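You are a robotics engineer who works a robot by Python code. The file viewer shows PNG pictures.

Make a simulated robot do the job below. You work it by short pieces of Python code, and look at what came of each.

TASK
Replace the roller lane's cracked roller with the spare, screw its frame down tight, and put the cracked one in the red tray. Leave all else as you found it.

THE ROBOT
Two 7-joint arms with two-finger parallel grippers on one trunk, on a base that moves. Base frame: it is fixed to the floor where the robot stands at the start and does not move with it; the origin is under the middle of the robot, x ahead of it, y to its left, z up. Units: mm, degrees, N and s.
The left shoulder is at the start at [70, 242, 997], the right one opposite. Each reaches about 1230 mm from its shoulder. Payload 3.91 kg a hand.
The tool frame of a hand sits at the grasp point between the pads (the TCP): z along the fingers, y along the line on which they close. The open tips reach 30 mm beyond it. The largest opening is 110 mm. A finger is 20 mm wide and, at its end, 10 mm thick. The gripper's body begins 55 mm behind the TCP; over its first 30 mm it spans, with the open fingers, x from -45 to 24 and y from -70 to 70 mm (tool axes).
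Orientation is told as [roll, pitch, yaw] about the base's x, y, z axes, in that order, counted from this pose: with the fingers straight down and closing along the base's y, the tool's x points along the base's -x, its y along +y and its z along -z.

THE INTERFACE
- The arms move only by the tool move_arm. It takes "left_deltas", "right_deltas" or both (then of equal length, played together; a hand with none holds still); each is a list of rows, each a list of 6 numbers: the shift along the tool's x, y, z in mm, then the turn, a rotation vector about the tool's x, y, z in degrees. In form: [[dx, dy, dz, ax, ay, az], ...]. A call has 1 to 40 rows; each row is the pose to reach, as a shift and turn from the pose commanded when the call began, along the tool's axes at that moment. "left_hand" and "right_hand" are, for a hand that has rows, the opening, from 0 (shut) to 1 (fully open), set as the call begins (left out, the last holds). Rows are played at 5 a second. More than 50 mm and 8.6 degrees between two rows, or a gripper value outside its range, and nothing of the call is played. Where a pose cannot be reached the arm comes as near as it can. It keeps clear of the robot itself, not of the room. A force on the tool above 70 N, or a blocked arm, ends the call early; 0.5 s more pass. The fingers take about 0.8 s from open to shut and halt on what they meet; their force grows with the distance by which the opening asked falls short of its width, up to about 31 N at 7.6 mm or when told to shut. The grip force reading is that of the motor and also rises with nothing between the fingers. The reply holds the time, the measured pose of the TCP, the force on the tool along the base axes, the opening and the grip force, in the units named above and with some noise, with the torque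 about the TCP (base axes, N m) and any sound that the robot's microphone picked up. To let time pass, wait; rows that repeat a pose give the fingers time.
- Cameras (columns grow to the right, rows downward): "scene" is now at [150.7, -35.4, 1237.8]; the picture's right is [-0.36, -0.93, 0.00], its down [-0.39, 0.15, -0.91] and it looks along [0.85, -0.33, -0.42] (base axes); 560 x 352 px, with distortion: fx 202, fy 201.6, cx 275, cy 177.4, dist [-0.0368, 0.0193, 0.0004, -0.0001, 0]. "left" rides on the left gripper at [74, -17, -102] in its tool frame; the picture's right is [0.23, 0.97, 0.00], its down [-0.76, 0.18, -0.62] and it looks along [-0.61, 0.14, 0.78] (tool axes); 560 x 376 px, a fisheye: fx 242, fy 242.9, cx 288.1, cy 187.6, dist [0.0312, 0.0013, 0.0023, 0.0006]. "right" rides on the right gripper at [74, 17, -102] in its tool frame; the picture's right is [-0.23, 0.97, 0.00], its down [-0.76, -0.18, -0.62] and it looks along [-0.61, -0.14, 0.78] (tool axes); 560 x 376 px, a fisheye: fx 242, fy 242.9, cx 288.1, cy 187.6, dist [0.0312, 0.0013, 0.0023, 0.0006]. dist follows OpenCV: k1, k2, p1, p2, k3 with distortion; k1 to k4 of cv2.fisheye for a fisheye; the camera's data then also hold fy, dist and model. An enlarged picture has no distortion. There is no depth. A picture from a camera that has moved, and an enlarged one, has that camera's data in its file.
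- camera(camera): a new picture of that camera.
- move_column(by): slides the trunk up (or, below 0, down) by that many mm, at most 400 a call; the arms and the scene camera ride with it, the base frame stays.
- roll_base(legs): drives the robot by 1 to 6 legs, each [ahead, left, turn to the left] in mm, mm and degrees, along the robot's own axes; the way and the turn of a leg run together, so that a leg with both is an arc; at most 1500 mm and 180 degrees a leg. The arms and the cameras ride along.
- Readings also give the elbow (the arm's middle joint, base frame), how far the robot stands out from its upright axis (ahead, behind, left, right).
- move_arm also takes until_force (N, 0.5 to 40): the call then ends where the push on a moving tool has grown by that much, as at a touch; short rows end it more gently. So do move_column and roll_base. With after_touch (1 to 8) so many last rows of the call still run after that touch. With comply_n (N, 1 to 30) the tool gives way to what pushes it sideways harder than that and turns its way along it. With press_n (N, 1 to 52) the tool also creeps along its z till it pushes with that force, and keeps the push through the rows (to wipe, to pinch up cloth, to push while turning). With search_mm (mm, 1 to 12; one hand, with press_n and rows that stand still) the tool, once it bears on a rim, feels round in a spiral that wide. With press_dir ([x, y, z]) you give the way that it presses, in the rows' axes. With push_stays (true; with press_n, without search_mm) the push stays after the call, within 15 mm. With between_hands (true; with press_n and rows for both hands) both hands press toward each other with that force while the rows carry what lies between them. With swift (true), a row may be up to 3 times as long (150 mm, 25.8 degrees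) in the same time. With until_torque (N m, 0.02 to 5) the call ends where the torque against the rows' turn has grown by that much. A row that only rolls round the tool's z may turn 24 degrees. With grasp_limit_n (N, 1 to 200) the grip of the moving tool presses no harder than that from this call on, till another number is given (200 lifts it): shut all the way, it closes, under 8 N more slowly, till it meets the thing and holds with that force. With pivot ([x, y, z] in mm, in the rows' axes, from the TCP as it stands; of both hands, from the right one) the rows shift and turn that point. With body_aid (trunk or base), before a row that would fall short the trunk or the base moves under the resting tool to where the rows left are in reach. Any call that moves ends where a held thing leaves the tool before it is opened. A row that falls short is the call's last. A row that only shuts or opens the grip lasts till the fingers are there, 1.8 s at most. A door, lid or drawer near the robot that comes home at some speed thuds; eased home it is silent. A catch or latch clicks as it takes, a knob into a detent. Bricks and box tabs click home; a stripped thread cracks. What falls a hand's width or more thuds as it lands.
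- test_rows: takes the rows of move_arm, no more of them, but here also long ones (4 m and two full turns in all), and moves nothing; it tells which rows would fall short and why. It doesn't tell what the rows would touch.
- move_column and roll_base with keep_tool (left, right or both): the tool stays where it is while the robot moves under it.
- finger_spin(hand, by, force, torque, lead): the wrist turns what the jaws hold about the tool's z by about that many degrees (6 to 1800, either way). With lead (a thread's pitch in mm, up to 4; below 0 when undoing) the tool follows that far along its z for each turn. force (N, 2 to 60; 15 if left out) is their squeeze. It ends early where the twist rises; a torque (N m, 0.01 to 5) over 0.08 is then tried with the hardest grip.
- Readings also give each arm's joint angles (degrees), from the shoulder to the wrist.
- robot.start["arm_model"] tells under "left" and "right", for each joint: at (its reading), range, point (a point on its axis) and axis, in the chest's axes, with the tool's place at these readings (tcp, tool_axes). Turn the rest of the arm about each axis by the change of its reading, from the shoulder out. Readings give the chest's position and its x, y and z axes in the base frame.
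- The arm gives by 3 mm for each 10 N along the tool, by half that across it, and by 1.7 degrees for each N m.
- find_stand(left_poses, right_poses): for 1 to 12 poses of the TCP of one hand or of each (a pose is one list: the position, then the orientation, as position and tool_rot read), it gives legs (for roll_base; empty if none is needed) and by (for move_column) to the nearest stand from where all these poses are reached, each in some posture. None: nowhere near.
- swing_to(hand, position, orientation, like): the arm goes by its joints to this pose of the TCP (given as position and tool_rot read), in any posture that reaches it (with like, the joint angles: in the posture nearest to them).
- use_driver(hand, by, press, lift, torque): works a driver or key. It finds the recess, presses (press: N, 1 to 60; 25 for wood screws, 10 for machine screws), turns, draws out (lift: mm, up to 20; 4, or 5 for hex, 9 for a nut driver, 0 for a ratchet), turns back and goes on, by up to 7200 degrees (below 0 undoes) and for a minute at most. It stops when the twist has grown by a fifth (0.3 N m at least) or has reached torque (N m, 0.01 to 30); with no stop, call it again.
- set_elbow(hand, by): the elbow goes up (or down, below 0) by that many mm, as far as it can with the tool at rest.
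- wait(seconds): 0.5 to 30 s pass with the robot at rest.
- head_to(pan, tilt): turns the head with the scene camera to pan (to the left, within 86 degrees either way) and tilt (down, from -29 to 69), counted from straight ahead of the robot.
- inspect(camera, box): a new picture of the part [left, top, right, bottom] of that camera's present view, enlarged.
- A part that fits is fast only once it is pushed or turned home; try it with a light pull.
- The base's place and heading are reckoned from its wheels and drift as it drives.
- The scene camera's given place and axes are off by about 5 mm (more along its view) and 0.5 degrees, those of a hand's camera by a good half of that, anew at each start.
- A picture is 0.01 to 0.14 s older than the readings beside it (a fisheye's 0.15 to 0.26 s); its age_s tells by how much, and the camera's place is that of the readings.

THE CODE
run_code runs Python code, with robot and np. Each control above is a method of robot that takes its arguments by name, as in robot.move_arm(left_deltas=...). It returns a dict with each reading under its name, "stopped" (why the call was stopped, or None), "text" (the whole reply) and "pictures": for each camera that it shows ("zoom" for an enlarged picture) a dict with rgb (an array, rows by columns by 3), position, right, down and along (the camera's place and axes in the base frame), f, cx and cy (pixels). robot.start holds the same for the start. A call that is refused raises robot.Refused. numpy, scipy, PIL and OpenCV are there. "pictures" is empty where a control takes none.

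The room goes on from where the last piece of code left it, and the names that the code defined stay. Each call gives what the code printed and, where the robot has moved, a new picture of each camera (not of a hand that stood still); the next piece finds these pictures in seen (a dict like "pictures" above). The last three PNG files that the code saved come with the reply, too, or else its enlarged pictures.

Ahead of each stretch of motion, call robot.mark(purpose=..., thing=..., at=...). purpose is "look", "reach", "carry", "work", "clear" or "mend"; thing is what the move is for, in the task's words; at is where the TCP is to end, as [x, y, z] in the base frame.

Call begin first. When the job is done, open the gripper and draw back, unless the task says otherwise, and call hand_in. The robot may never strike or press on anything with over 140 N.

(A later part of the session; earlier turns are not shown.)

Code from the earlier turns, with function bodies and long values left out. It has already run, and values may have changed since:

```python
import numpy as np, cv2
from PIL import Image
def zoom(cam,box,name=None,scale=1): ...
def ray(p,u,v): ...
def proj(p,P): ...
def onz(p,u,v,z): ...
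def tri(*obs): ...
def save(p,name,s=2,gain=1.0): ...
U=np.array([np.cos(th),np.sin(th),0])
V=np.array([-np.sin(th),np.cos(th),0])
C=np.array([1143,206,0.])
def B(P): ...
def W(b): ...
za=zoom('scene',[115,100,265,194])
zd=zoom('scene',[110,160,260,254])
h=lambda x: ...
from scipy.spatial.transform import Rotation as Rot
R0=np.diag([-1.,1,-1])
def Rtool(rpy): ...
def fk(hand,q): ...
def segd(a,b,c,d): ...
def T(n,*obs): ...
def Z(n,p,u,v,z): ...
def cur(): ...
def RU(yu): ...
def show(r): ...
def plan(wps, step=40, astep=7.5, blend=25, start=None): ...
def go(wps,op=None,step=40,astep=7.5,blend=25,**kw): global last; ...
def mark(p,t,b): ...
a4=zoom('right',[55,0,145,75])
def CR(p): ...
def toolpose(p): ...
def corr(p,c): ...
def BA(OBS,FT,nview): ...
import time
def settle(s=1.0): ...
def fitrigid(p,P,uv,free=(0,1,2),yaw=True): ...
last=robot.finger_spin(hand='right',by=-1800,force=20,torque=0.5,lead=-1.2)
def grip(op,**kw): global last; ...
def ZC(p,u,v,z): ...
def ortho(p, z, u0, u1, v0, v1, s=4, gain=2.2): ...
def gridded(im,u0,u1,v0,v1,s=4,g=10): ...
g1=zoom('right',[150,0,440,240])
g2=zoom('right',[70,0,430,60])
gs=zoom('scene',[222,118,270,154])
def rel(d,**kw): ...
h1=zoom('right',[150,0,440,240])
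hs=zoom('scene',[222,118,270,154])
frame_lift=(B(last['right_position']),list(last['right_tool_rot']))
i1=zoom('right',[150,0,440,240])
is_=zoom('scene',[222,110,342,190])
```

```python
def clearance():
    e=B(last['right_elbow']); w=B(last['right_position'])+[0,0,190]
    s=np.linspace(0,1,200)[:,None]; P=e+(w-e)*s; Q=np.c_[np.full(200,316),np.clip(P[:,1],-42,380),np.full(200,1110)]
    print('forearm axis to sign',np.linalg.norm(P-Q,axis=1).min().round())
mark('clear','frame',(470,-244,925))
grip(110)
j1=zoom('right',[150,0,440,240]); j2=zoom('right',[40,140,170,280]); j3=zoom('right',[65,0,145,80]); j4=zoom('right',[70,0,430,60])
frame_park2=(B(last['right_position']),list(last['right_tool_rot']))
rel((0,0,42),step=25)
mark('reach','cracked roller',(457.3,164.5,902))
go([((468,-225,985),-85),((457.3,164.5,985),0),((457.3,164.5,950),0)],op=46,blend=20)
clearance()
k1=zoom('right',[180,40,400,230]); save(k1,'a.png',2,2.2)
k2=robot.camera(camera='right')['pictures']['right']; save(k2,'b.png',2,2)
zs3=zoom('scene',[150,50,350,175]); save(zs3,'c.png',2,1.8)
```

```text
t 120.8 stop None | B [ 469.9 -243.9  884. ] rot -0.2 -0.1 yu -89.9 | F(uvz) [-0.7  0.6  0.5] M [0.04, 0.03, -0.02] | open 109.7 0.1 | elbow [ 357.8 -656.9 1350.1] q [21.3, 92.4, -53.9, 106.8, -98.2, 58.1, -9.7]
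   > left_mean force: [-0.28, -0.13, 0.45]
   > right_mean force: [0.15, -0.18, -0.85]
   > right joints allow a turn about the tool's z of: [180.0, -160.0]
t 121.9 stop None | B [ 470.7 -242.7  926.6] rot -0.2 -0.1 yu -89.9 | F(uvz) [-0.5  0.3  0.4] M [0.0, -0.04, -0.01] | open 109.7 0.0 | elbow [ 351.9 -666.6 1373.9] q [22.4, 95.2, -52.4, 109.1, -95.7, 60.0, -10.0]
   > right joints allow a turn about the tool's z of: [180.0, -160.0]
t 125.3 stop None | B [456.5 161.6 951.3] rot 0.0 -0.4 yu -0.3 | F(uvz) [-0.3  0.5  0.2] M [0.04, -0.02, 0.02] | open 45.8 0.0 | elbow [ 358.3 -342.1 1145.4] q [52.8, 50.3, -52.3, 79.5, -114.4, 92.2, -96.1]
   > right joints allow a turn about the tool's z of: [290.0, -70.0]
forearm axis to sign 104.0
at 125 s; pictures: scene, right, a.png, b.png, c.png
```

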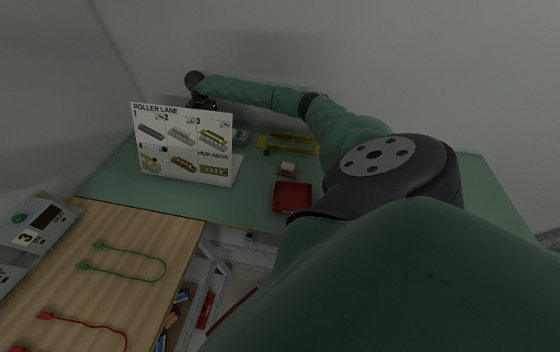

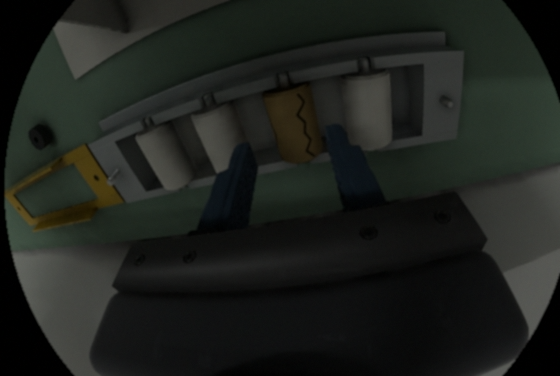

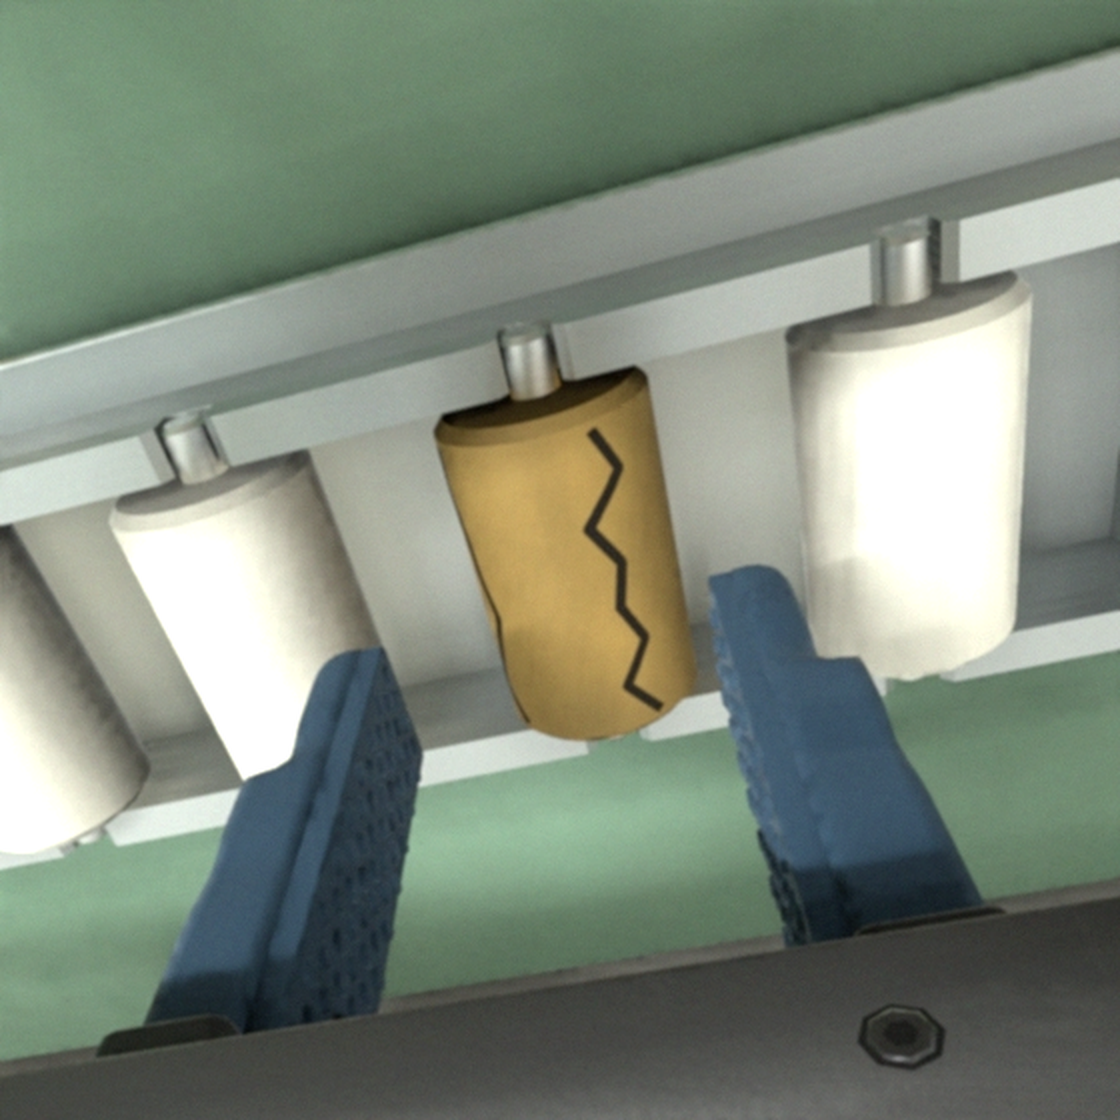

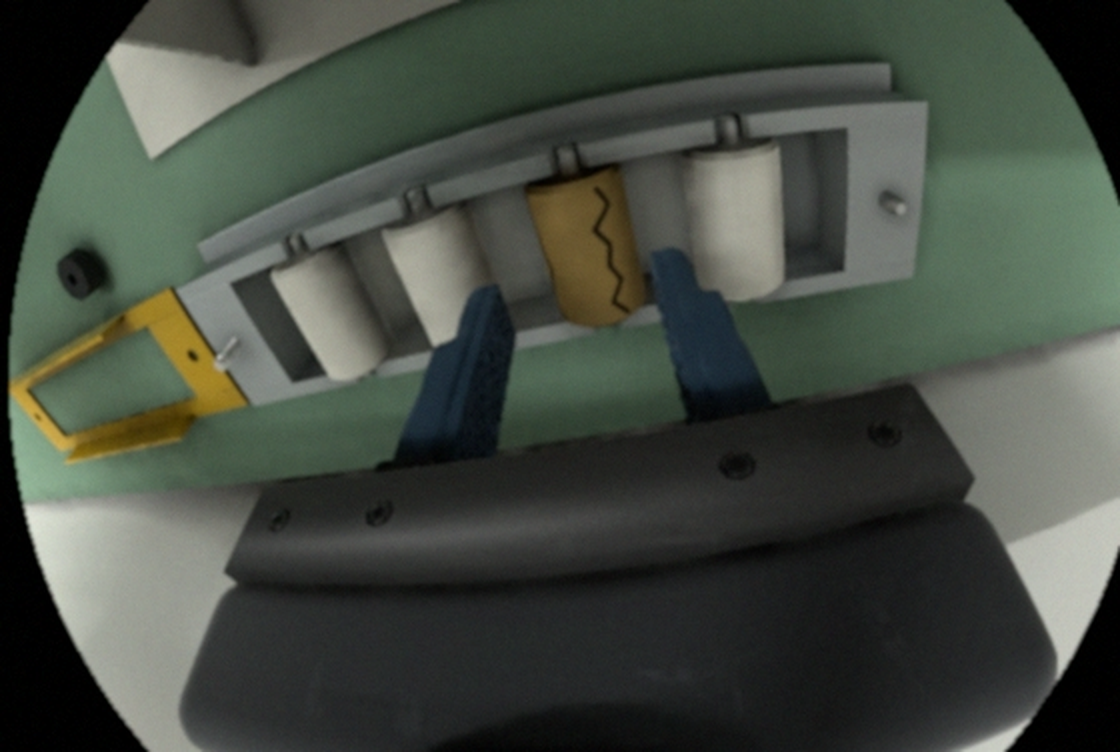

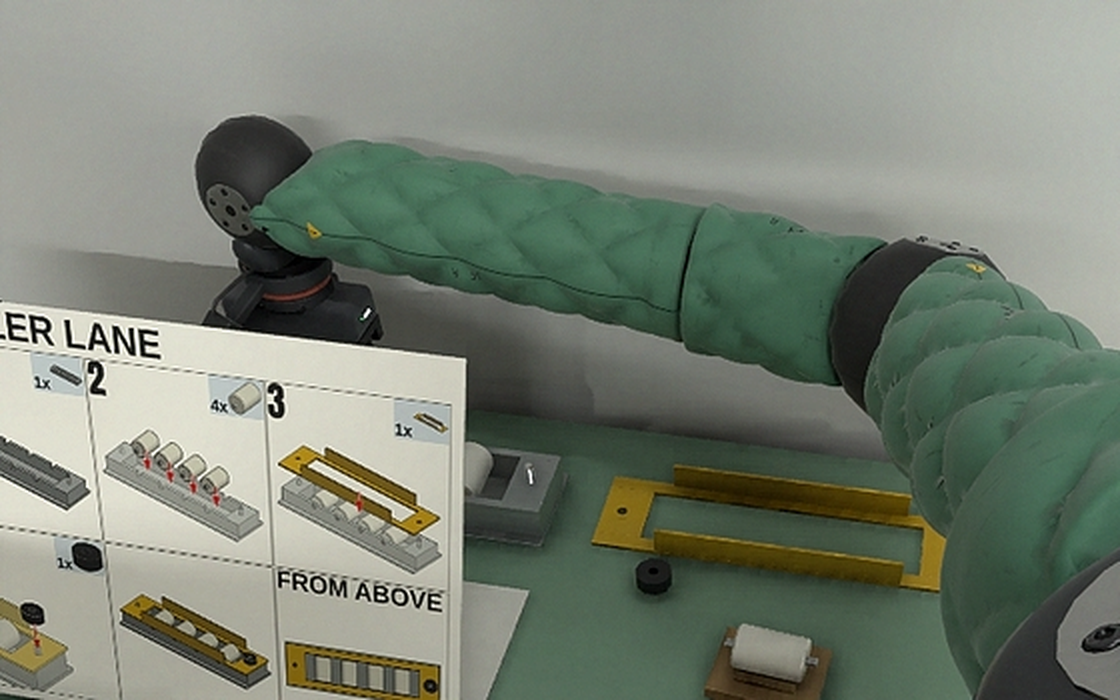

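```python
def tp(p):
    t,Rt=toolpose(p); return B(t),(Rot.from_matrix(Rt@R0).as_euler('xyz',degrees=True)+[0,0,38]).round(2)
print(tp(k1)); time.sleep(1)
k3=zoom('right',[340,20,480,160]); save(k3,'b.png',2,2.2); print(tp(k3))
k4=zoom('right',[85,110,190,210]); save(k4,'c.png',2,2.2)
for n,(u,v) in dict(s3a=(490,346),s3b=(568,322),s3c=(587,753),s3d=(650,740),s2a=(139,437),s2b=(214,416),s4a=(869,243),s4b=(959,219),in1=(575,378)).items(): print(n,ZC(k1,u,v,885))
bx=(405,515,80,250)
Image.fromarray(gridded(ortho(k1,885,*bx,s=6),*bx,s=6)).save('a.png')
```

```text
(array([457.2, 163.1, 951.6]), array([-0.02, -0.4 , -0.32]))
(array([457.2, 163.1, 951.6]), array([-0.02, -0.4 , -0.32]))
s3a [420.1 161.4 885. ]
s3b [419.7 173.8 885. ]
s3c [497.  160.1 885. ]
s3d [496.9 172.9 885. ]
s2a [420.  102.5 885. ]
s2b [419.8 115.7 885. ]
s4a [419.7 218.6 885. ]
s4b [419.6 231.2 885. ]
in1 [427.7 173.1 885. ]
at 125 s; pictures: b.png, c.png, a.png
```

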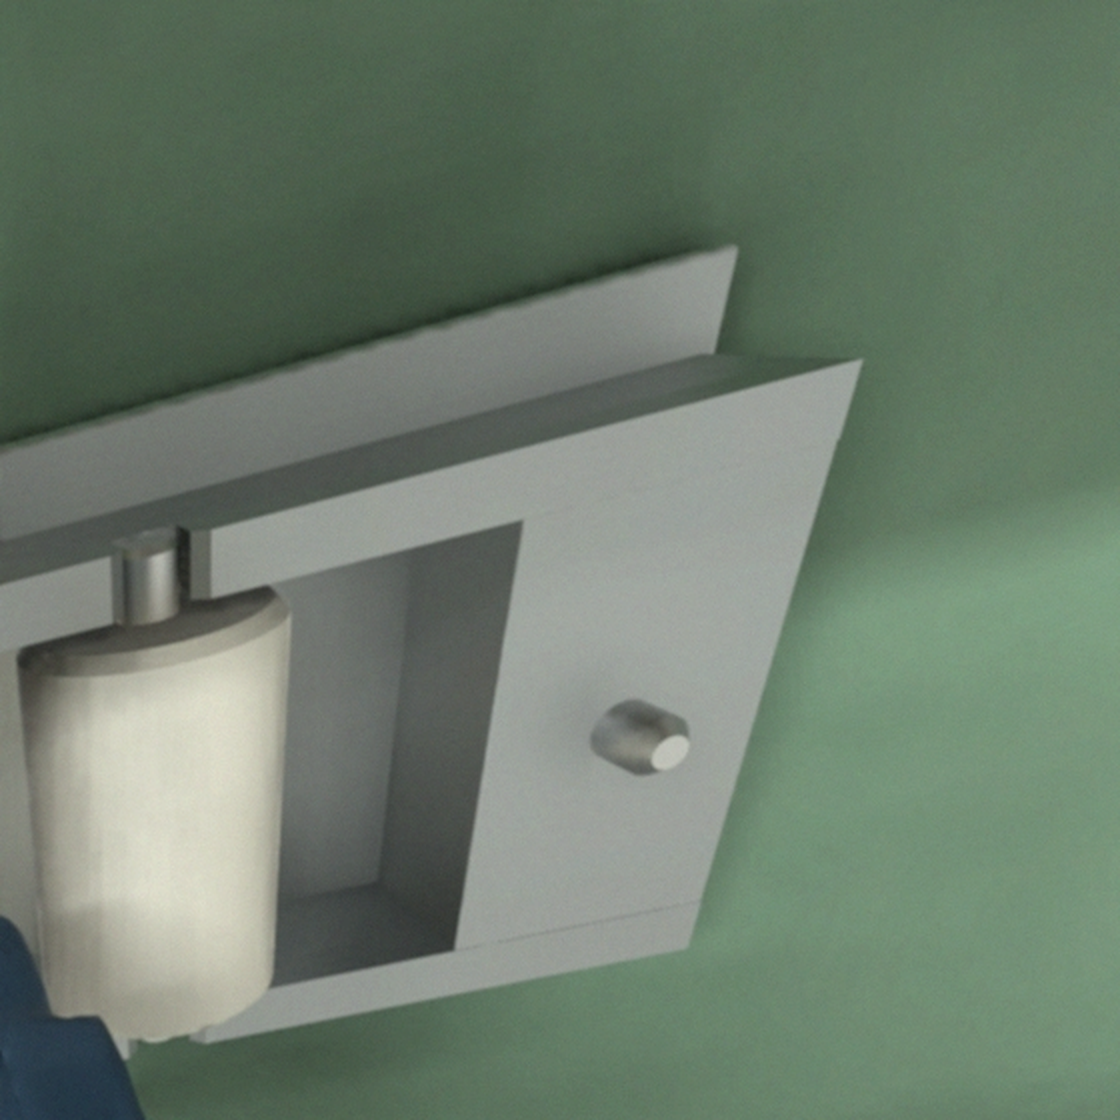

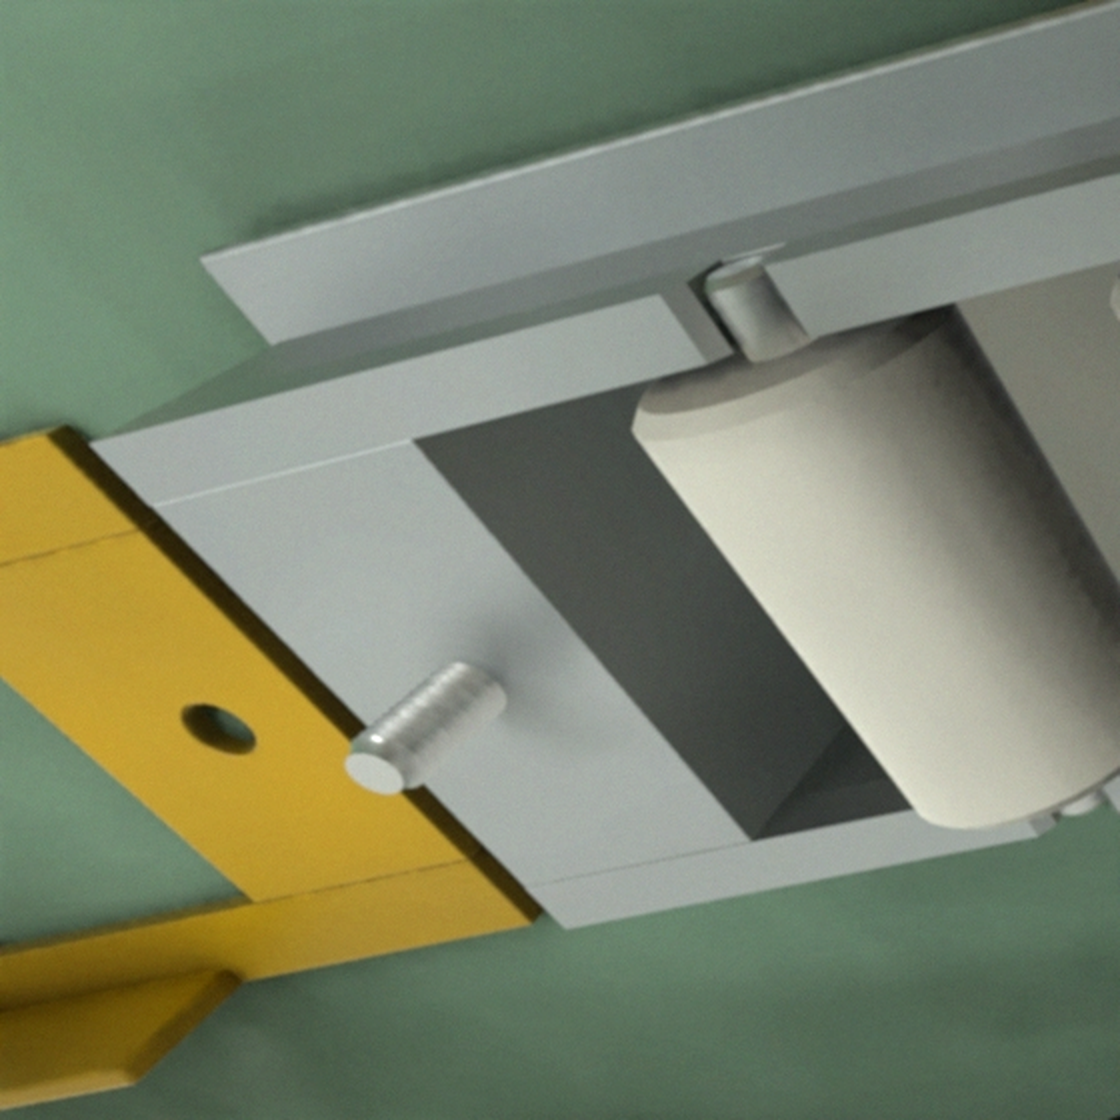

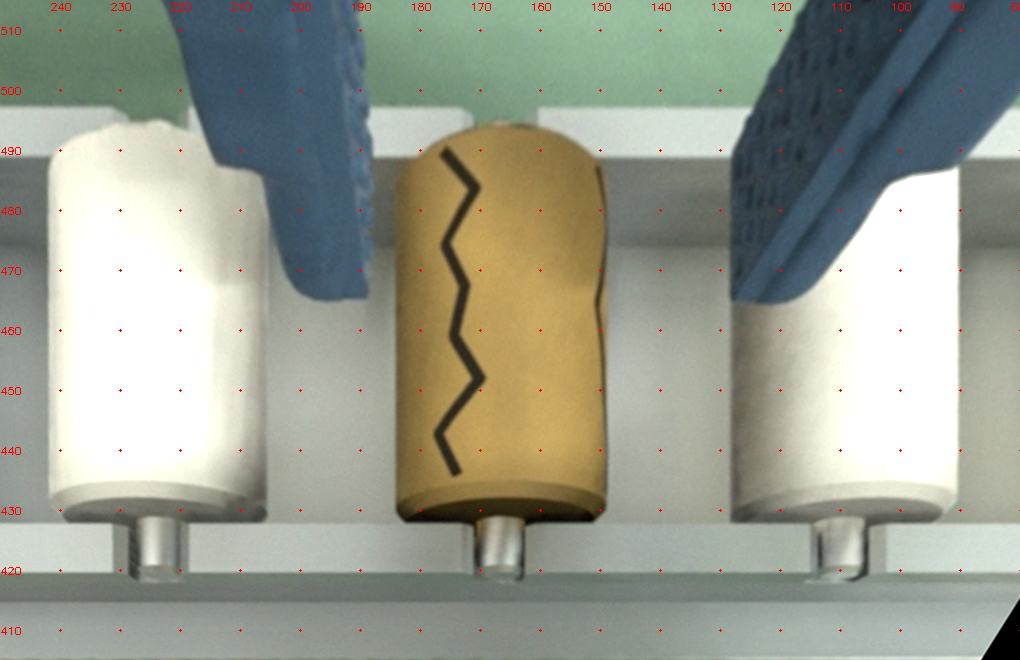

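```python
go([((457.7,165.4,935),0),((457.7,165.4,902),0)],step=12,blend=5,until_force=6)
clearance()
l0=zoom('right',[180,40,400,230]); save(l0,'a.png',2,2.2); print(tp(l0))
```

```text
t 127.7 stop None | B [457.2 168.5 901.6] rot 0.1 0.2 yu 0.3 | F(uvz) [ 0.2 -0.1 -0.5] M [0.03, -0.02, 0.0] | open 45.8 0.0 | elbow [ 351.3 -332.6 1125.7] q [51.2, 48.5, -53.4, 75.7, -115.1, 88.5, -98.2]
   > right joints allow a turn about the tool's z of: [290.0, -70.0]
forearm axis to sign 95.0
(array([457.8, 168. , 901.9]), array([-0.03,  0.3 ,  0.16]))
at 128 s; pictures: scene, right, a.png
```

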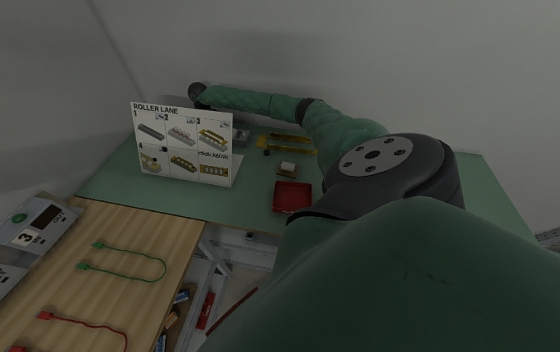

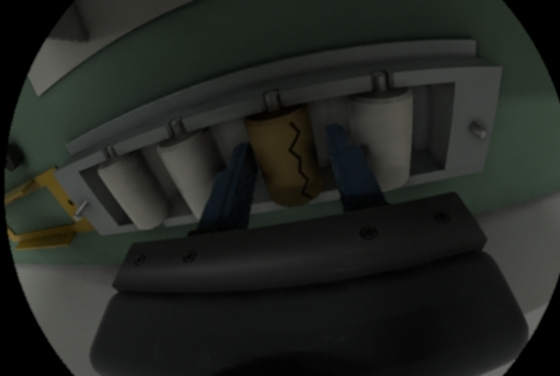

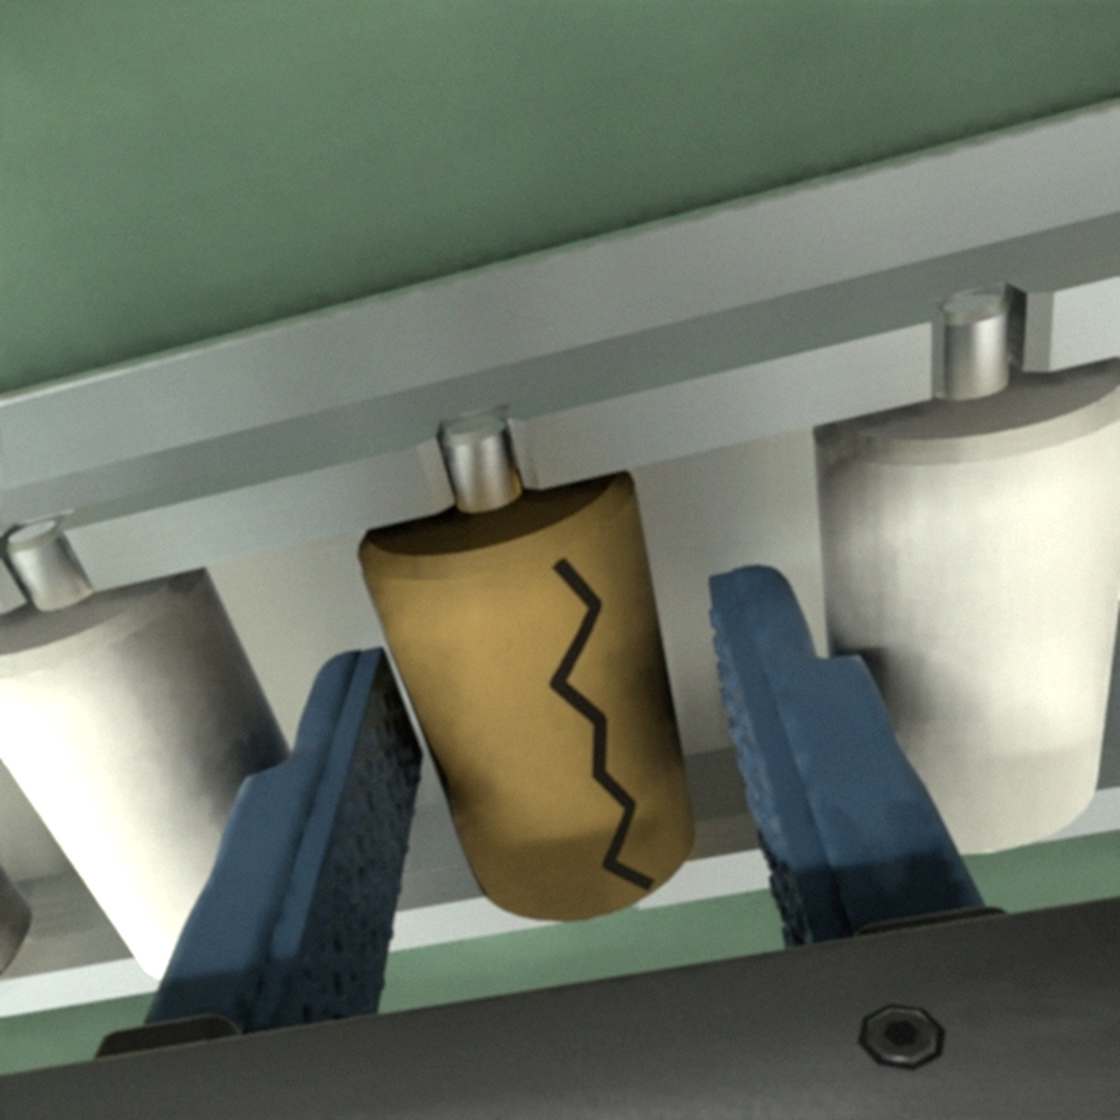

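```python
for n,(u,v) in dict(s3a=(417,445),s3b=(524,418),s3d=(640,909),s4a=(932,323),s4b=(1054,293),in1=(537,489)).items(): print(n,ZC(l0,u,v,885))
sv=(ZC(l0,417,445,885)[1]+ZC(l0,524,418,885)[1])/2
e1_=ZC(l0,400,670,881); e2_=ZC(l0,662,640,881); print(sv,e1_,e2_)
dv=(e1_[1]+e2_[1])/2-tp(l0)[0][1]; print(dv)
assert -4<dv<0
last=robot.move_arm(right_deltas=[[0,dv,0,0,0,0]]*5,right_hand=0.0); show(last)
roll_pick=(B(last['right_position']),list(last['right_tool_rot']))
l1=zoom('right',[180,40,400,230]); save(l1,'a.png',2,2.2); print(tp(l1))
```

```text
s3a [418.5 160.2 885. ]
s3b [418.3 172.9 885. ]
s3d [495.1 173.  885. ]
s4a [418.6 217.9 885. ]
s4b [418.6 230.5 885. ]
in1 [426.5 172.5 885. ]
166.55 [447.8 148.  881. ] [451.4 183.8 881. ]
-2.0999999999999943
t 128.7 stop None | B [457.9 166.1 901.4] rot 0.1 0.5 yu 0.3 | F(uvz) [-0.8  0.7  0. ] M [0.0, -0.02, -0.05] | open 34.4 31.0 | elbow [ 350.  -333.9 1126.9] q [51.1, 48.7, -53.4, 75.9, -114.9, 88.4, -98.2]
   > left_mean force: [0.3, -0.25, -0.35]
   > right_mean force: [0.39, 1.19, 0.08]
   > right joints allow a turn about the tool's z of: [290.0, -70.0]
(array([458.2, 163.7, 901. ]), array([0.07, 0.34, 0.19]))
at 129 s; pictures: scene, right, a.png
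```

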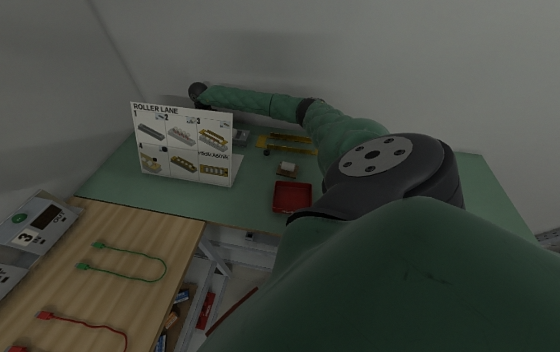

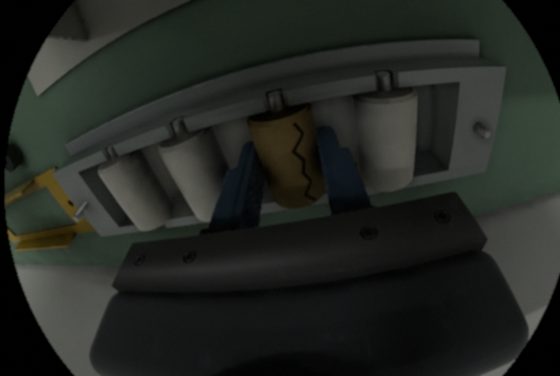

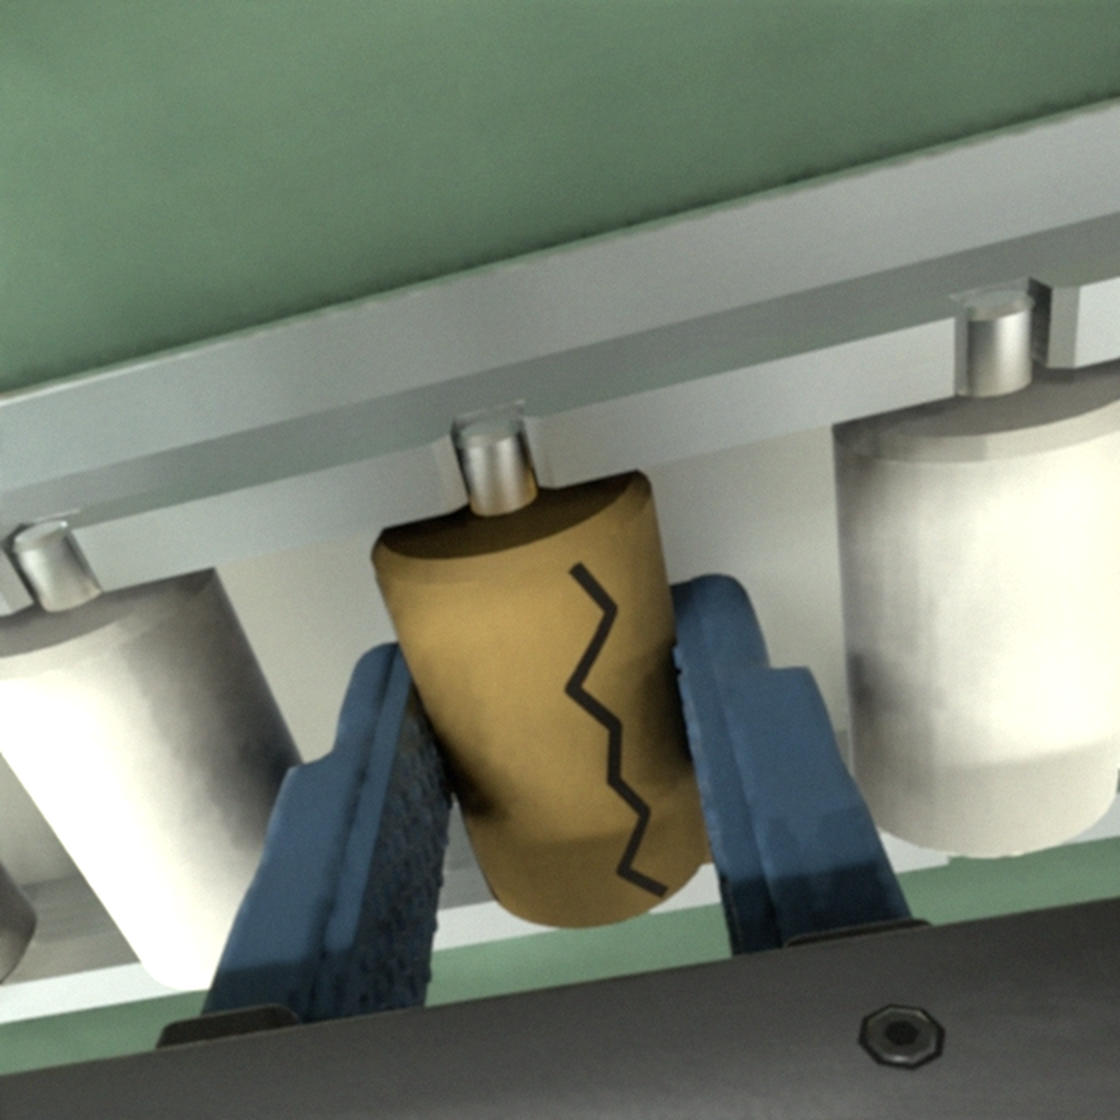

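```python
mark('carry','cracked roller',(157,-303,892))
rel((0,0,24),step=6,until_force=10)
roll_lift=(B(last['right_position']),list(last['right_tool_rot']))
l2=zoom('right',[180,40,400,230]); save(l2,'a.png',2,2.2); print(tp(l2))
wp=[((458,160,985),0),((445,-200,985),0),((157,-303,975),-92),((157,-303,935),-92)]
t_=robot.test_rows(right_deltas=plan(wp,blend=20))['text']; print(t_)
if t_.startswith('every'):
    go(wp,blend=20)
    m1=robot.camera(camera='right')['pictures']['right']; save(m1,'b.png',2,2)
    zs3=zoom('scene',[230,110,370,220]); save(zs3,'c.png',2,1.8)
```

```text
t 130.4 stop None | B [457.9 165.4 926.1] rot 0.0 0.5 yu 0.4 | F(uvz) [-0.7  0.9 -0.1] M [0.03, 0.02, -0.01] | open 34.4 31.1 | elbow [ 355.4 -332.3 1134.9] q [52.2, 49.4, -53.1, 77.4, -114.2, 90.2, -97.6]
   > right joints allow a turn about the tool's z of: [290.0, -70.0]
(array([457.1, 164.3, 926.3]), array([0.03, 0.42, 0.23]))
right hand would fall short: row 23, 24, 25 (row 23: joint 4 at its end (1 is at the shoulder); short by 27.0 mm and 7.0 degrees; the last pose is in reach with the trunk moved by 50.0 mm; with body_aid the robot looks for a place from which the rows are in reach)
at 130 s; pictures: scene, right, a.png
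```

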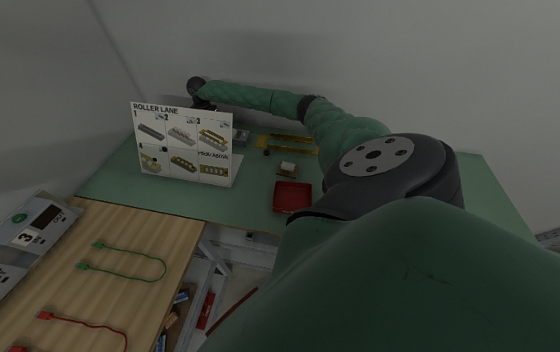

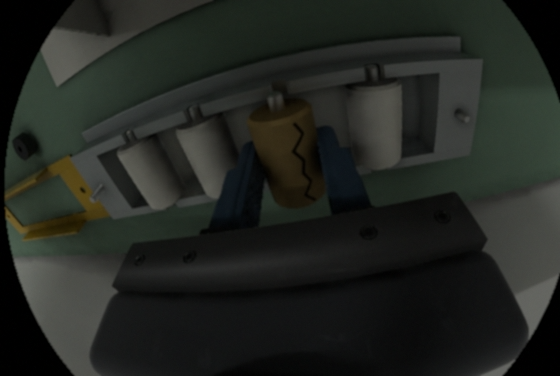

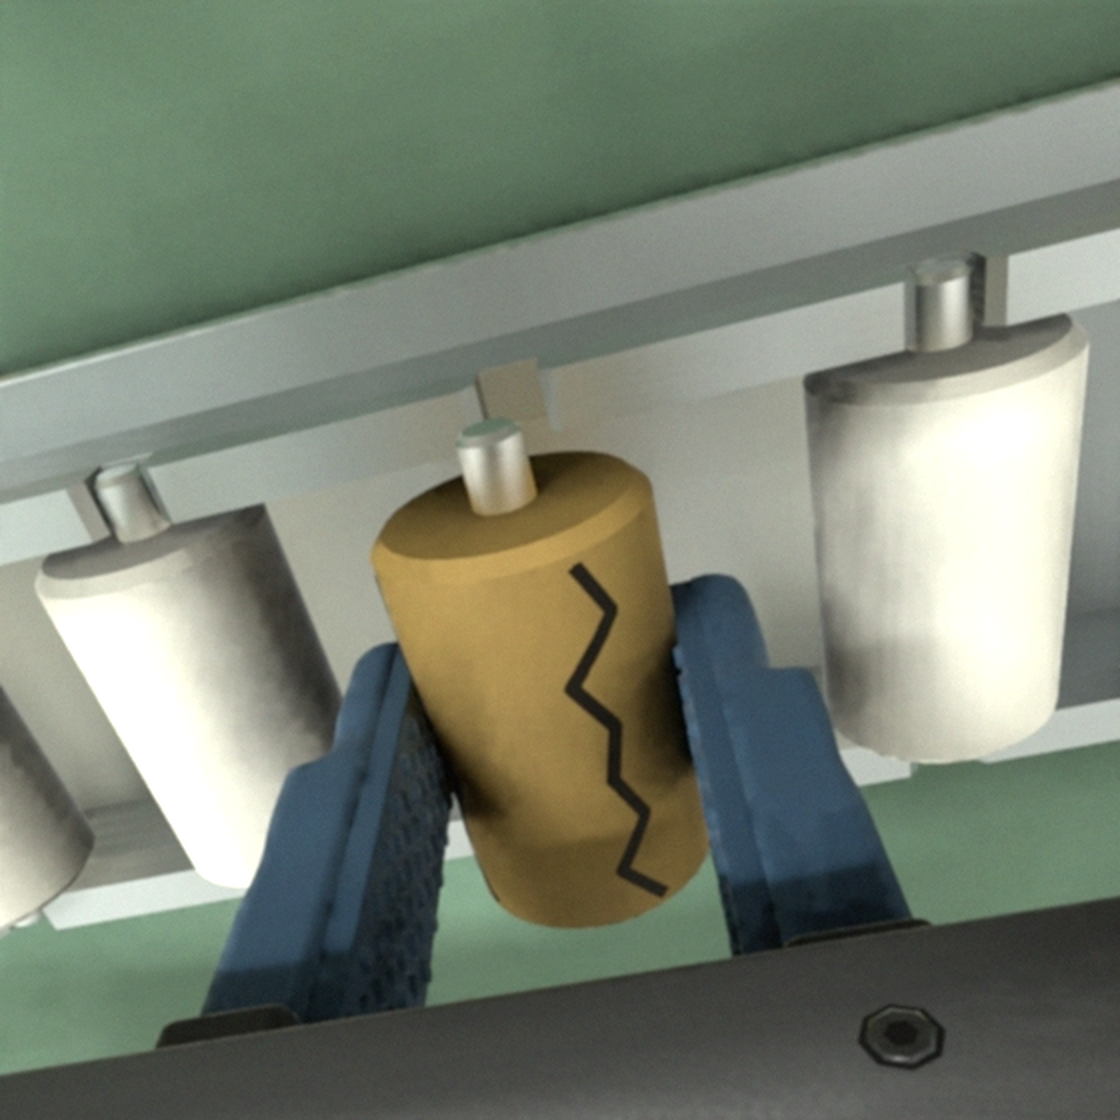

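```python
def RT(yu,tilt): return Rot.from_rotvec(V*np.radians(tilt)).as_matrix()@RU(yu)
print(RT(-92,8)[:,2]@U)
for tgt,tilt in [((170,-295),0),((165,-298),8),((168,-295),5),((160,-300),8)]:
    wp=[((458,160,980),0),((445,-190,980),0),((290,-265,965),RT(-70,tilt)),(tgt+(950,),RT(-92,tilt)),(tgt+(890,),RT(-92,tilt))]
    rows=plan(wp,blend=15); print(tgt,tilt,len(rows),robot.test_rows(right_deltas=rows)['text'])
# tray rim height from two views
X=T('tray corner',(za,660,503),(zd,767,500)); X=T('tray c2',(za,945,458),(zd,1012,429)); X=T('tray c3',(za,752,442),(zd,840,407))
```

```text
-0.13917310096006544
(170, -295) 0 26 every row is in reach
(165, -298) 8 26 every row is in reach
(168, -295) 5 26 every row is in reach
(160, -300) 8 26 every row is in reach
tray corner [1085.5  -33.1  885.3] [ 101.9 -223.8  885.3] [0.1, 0.1]
tray c2 [1109.3 -221.6  883.1] [ 236.7 -357.7  883.1] [0.1, 0.1]
tray c3 [1184.5  -99.3  885. ] [ 220.7 -215.   885. ] [0.7, 0.7]
at 130 s; pictures: scene
```

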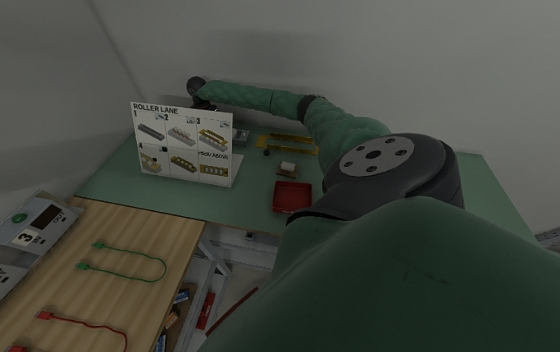

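```python
wp=[((458,160,980),0),((445,-190,980),0),((290,-265,967),RT(-70,5)),((165,-298,953),RT(-90,5)),((165,-298,932),RT(-90,5))]
t_=robot.test_rows(right_deltas=plan(wp,blend=15))['text']; print(t_)
assert t_.startswith('every')
go(wp,blend=15)
m1=robot.camera(camera='right')['pictures']['right']; save(m1,'b.png',2,2)
zs3=zoom('scene',[230,110,370,220]); save(zs3,'c.png',2,1.8)
bx=(60,380,-400,-200)
Image.fromarray(gridded(ortho(m1,888,*bx,s=3),*bx,s=3,g=20)).save('a.png')
```

```text
every row is in reach
t 135.8 stop None | B [ 165.4 -297.6  929.8] rot -4.7 0.1 yu -90.2 | F(uvz) [0.6 0.1 0.1] M [0.01, 0.01, 0.01] | open 34.4 31.2 | elbow [ 341.2 -681.8 1403.2] q [22.0, 99.4, -65.5, 142.9, -117.4, 55.8, 25.6]
   > right joints allow a turn about the tool's z of: [140.0, -200.0]
at 136 s; pictures: scene, right, b.png, c.png, a.png
```

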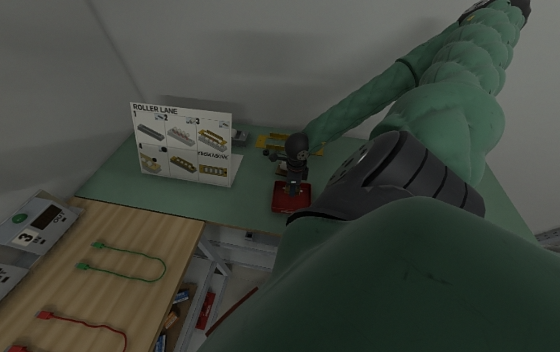

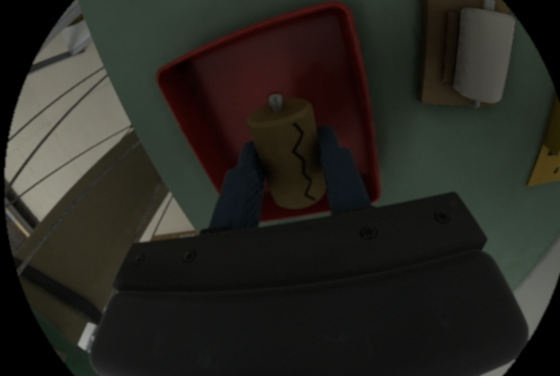

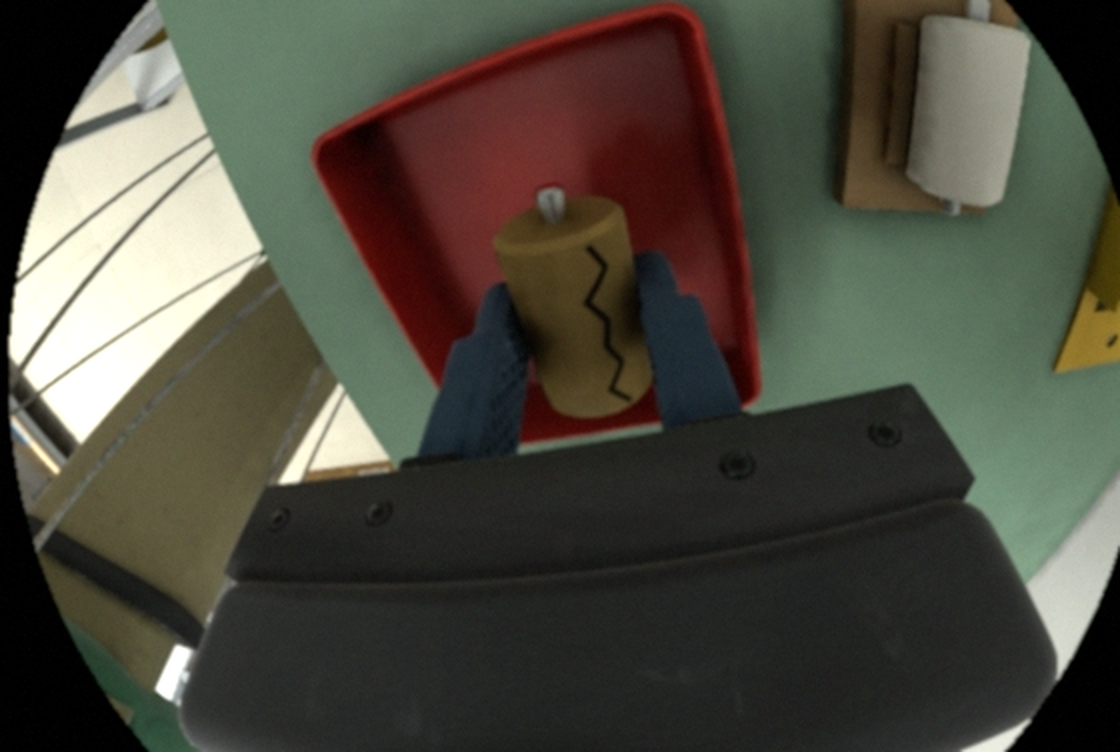

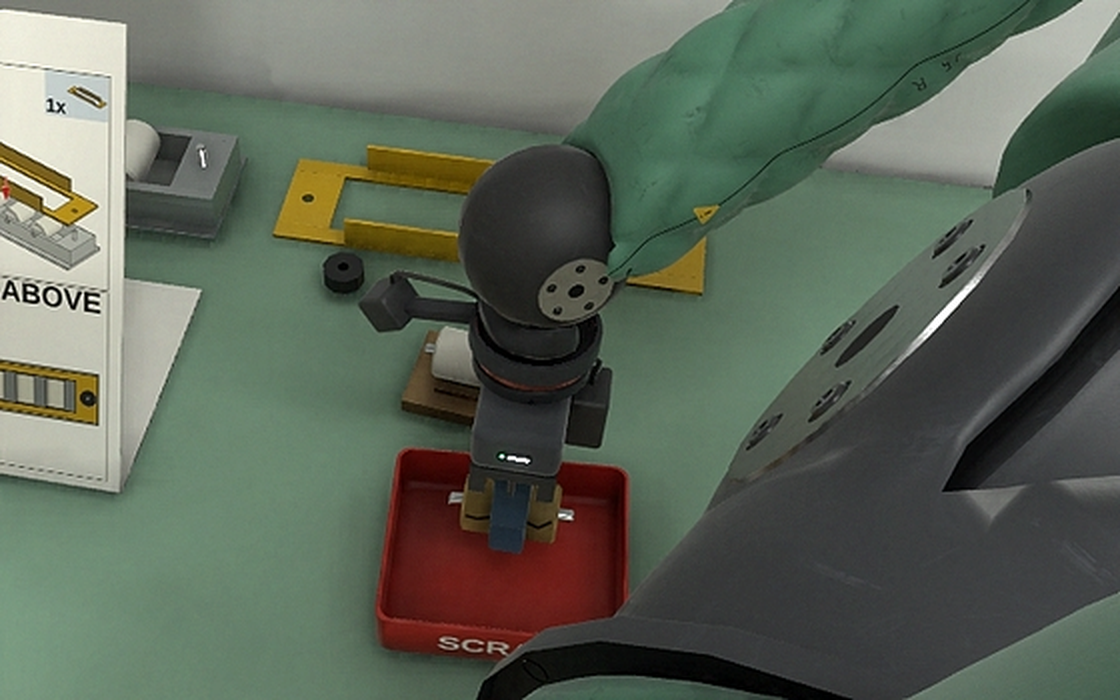

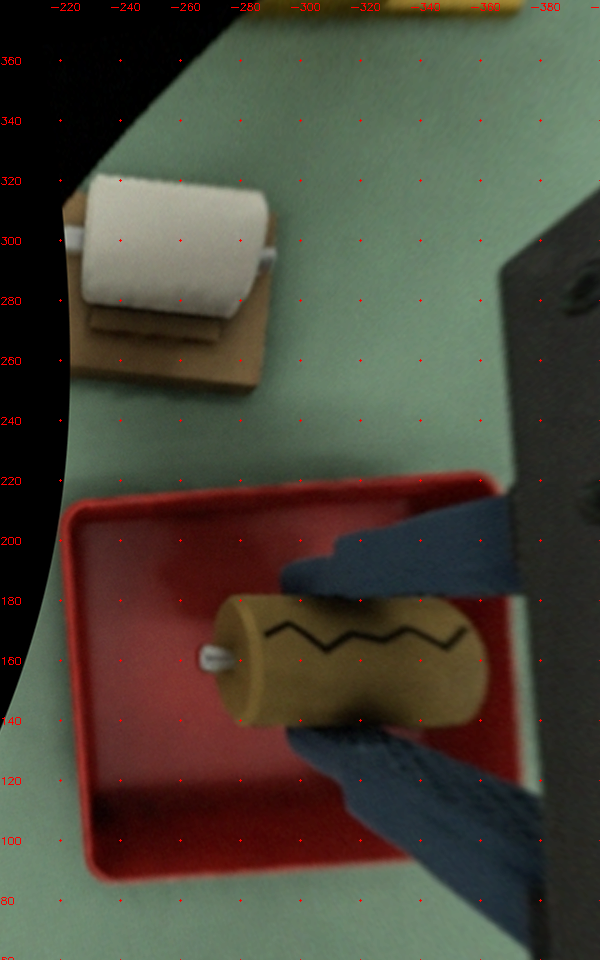

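```python
m2=zoom('right',[415,0,520,115]); save(m2,'a.png',2,2.0); print(tp(m2))
rel((0,0,-46),step=4,until_force=3)
save(j2,'b.png',2,2.0); save(a4,'c.png',2,2.0)
```

```text
(array([ 167.1, -298.8,  930.1]), array([ -4.87,   0.03, -90.09]))
t 138.7 stop stopped in row 12 (right hand): the force on the tool changed by as much as was asked; the commanded pose now lies on the row's line, as far along as the tool got | B [ 163.6 -298.2  892.8] rot -4.7 0.2 yu -90.1 | F(uvz) [-0.9 -0.3 -1. ] M [0.0, -0.01, -0.02] | open 34.4 31.4 | elbow [ 349.7 -678.3 1376.2] q [20.0, 96.1, -67.1, 140.4, -121.7, 54.9, 27.0]
   > right joints allow a turn about the tool's z of: [140.0, -200.0]
   > stopped in row 12 (right hand): the force on the tool changed by as much as was asked; the commanded pose now lies on the row's line, as far along as the tool got
at 139 s; pictures: scene, right, a.png, b.png, c.png
```

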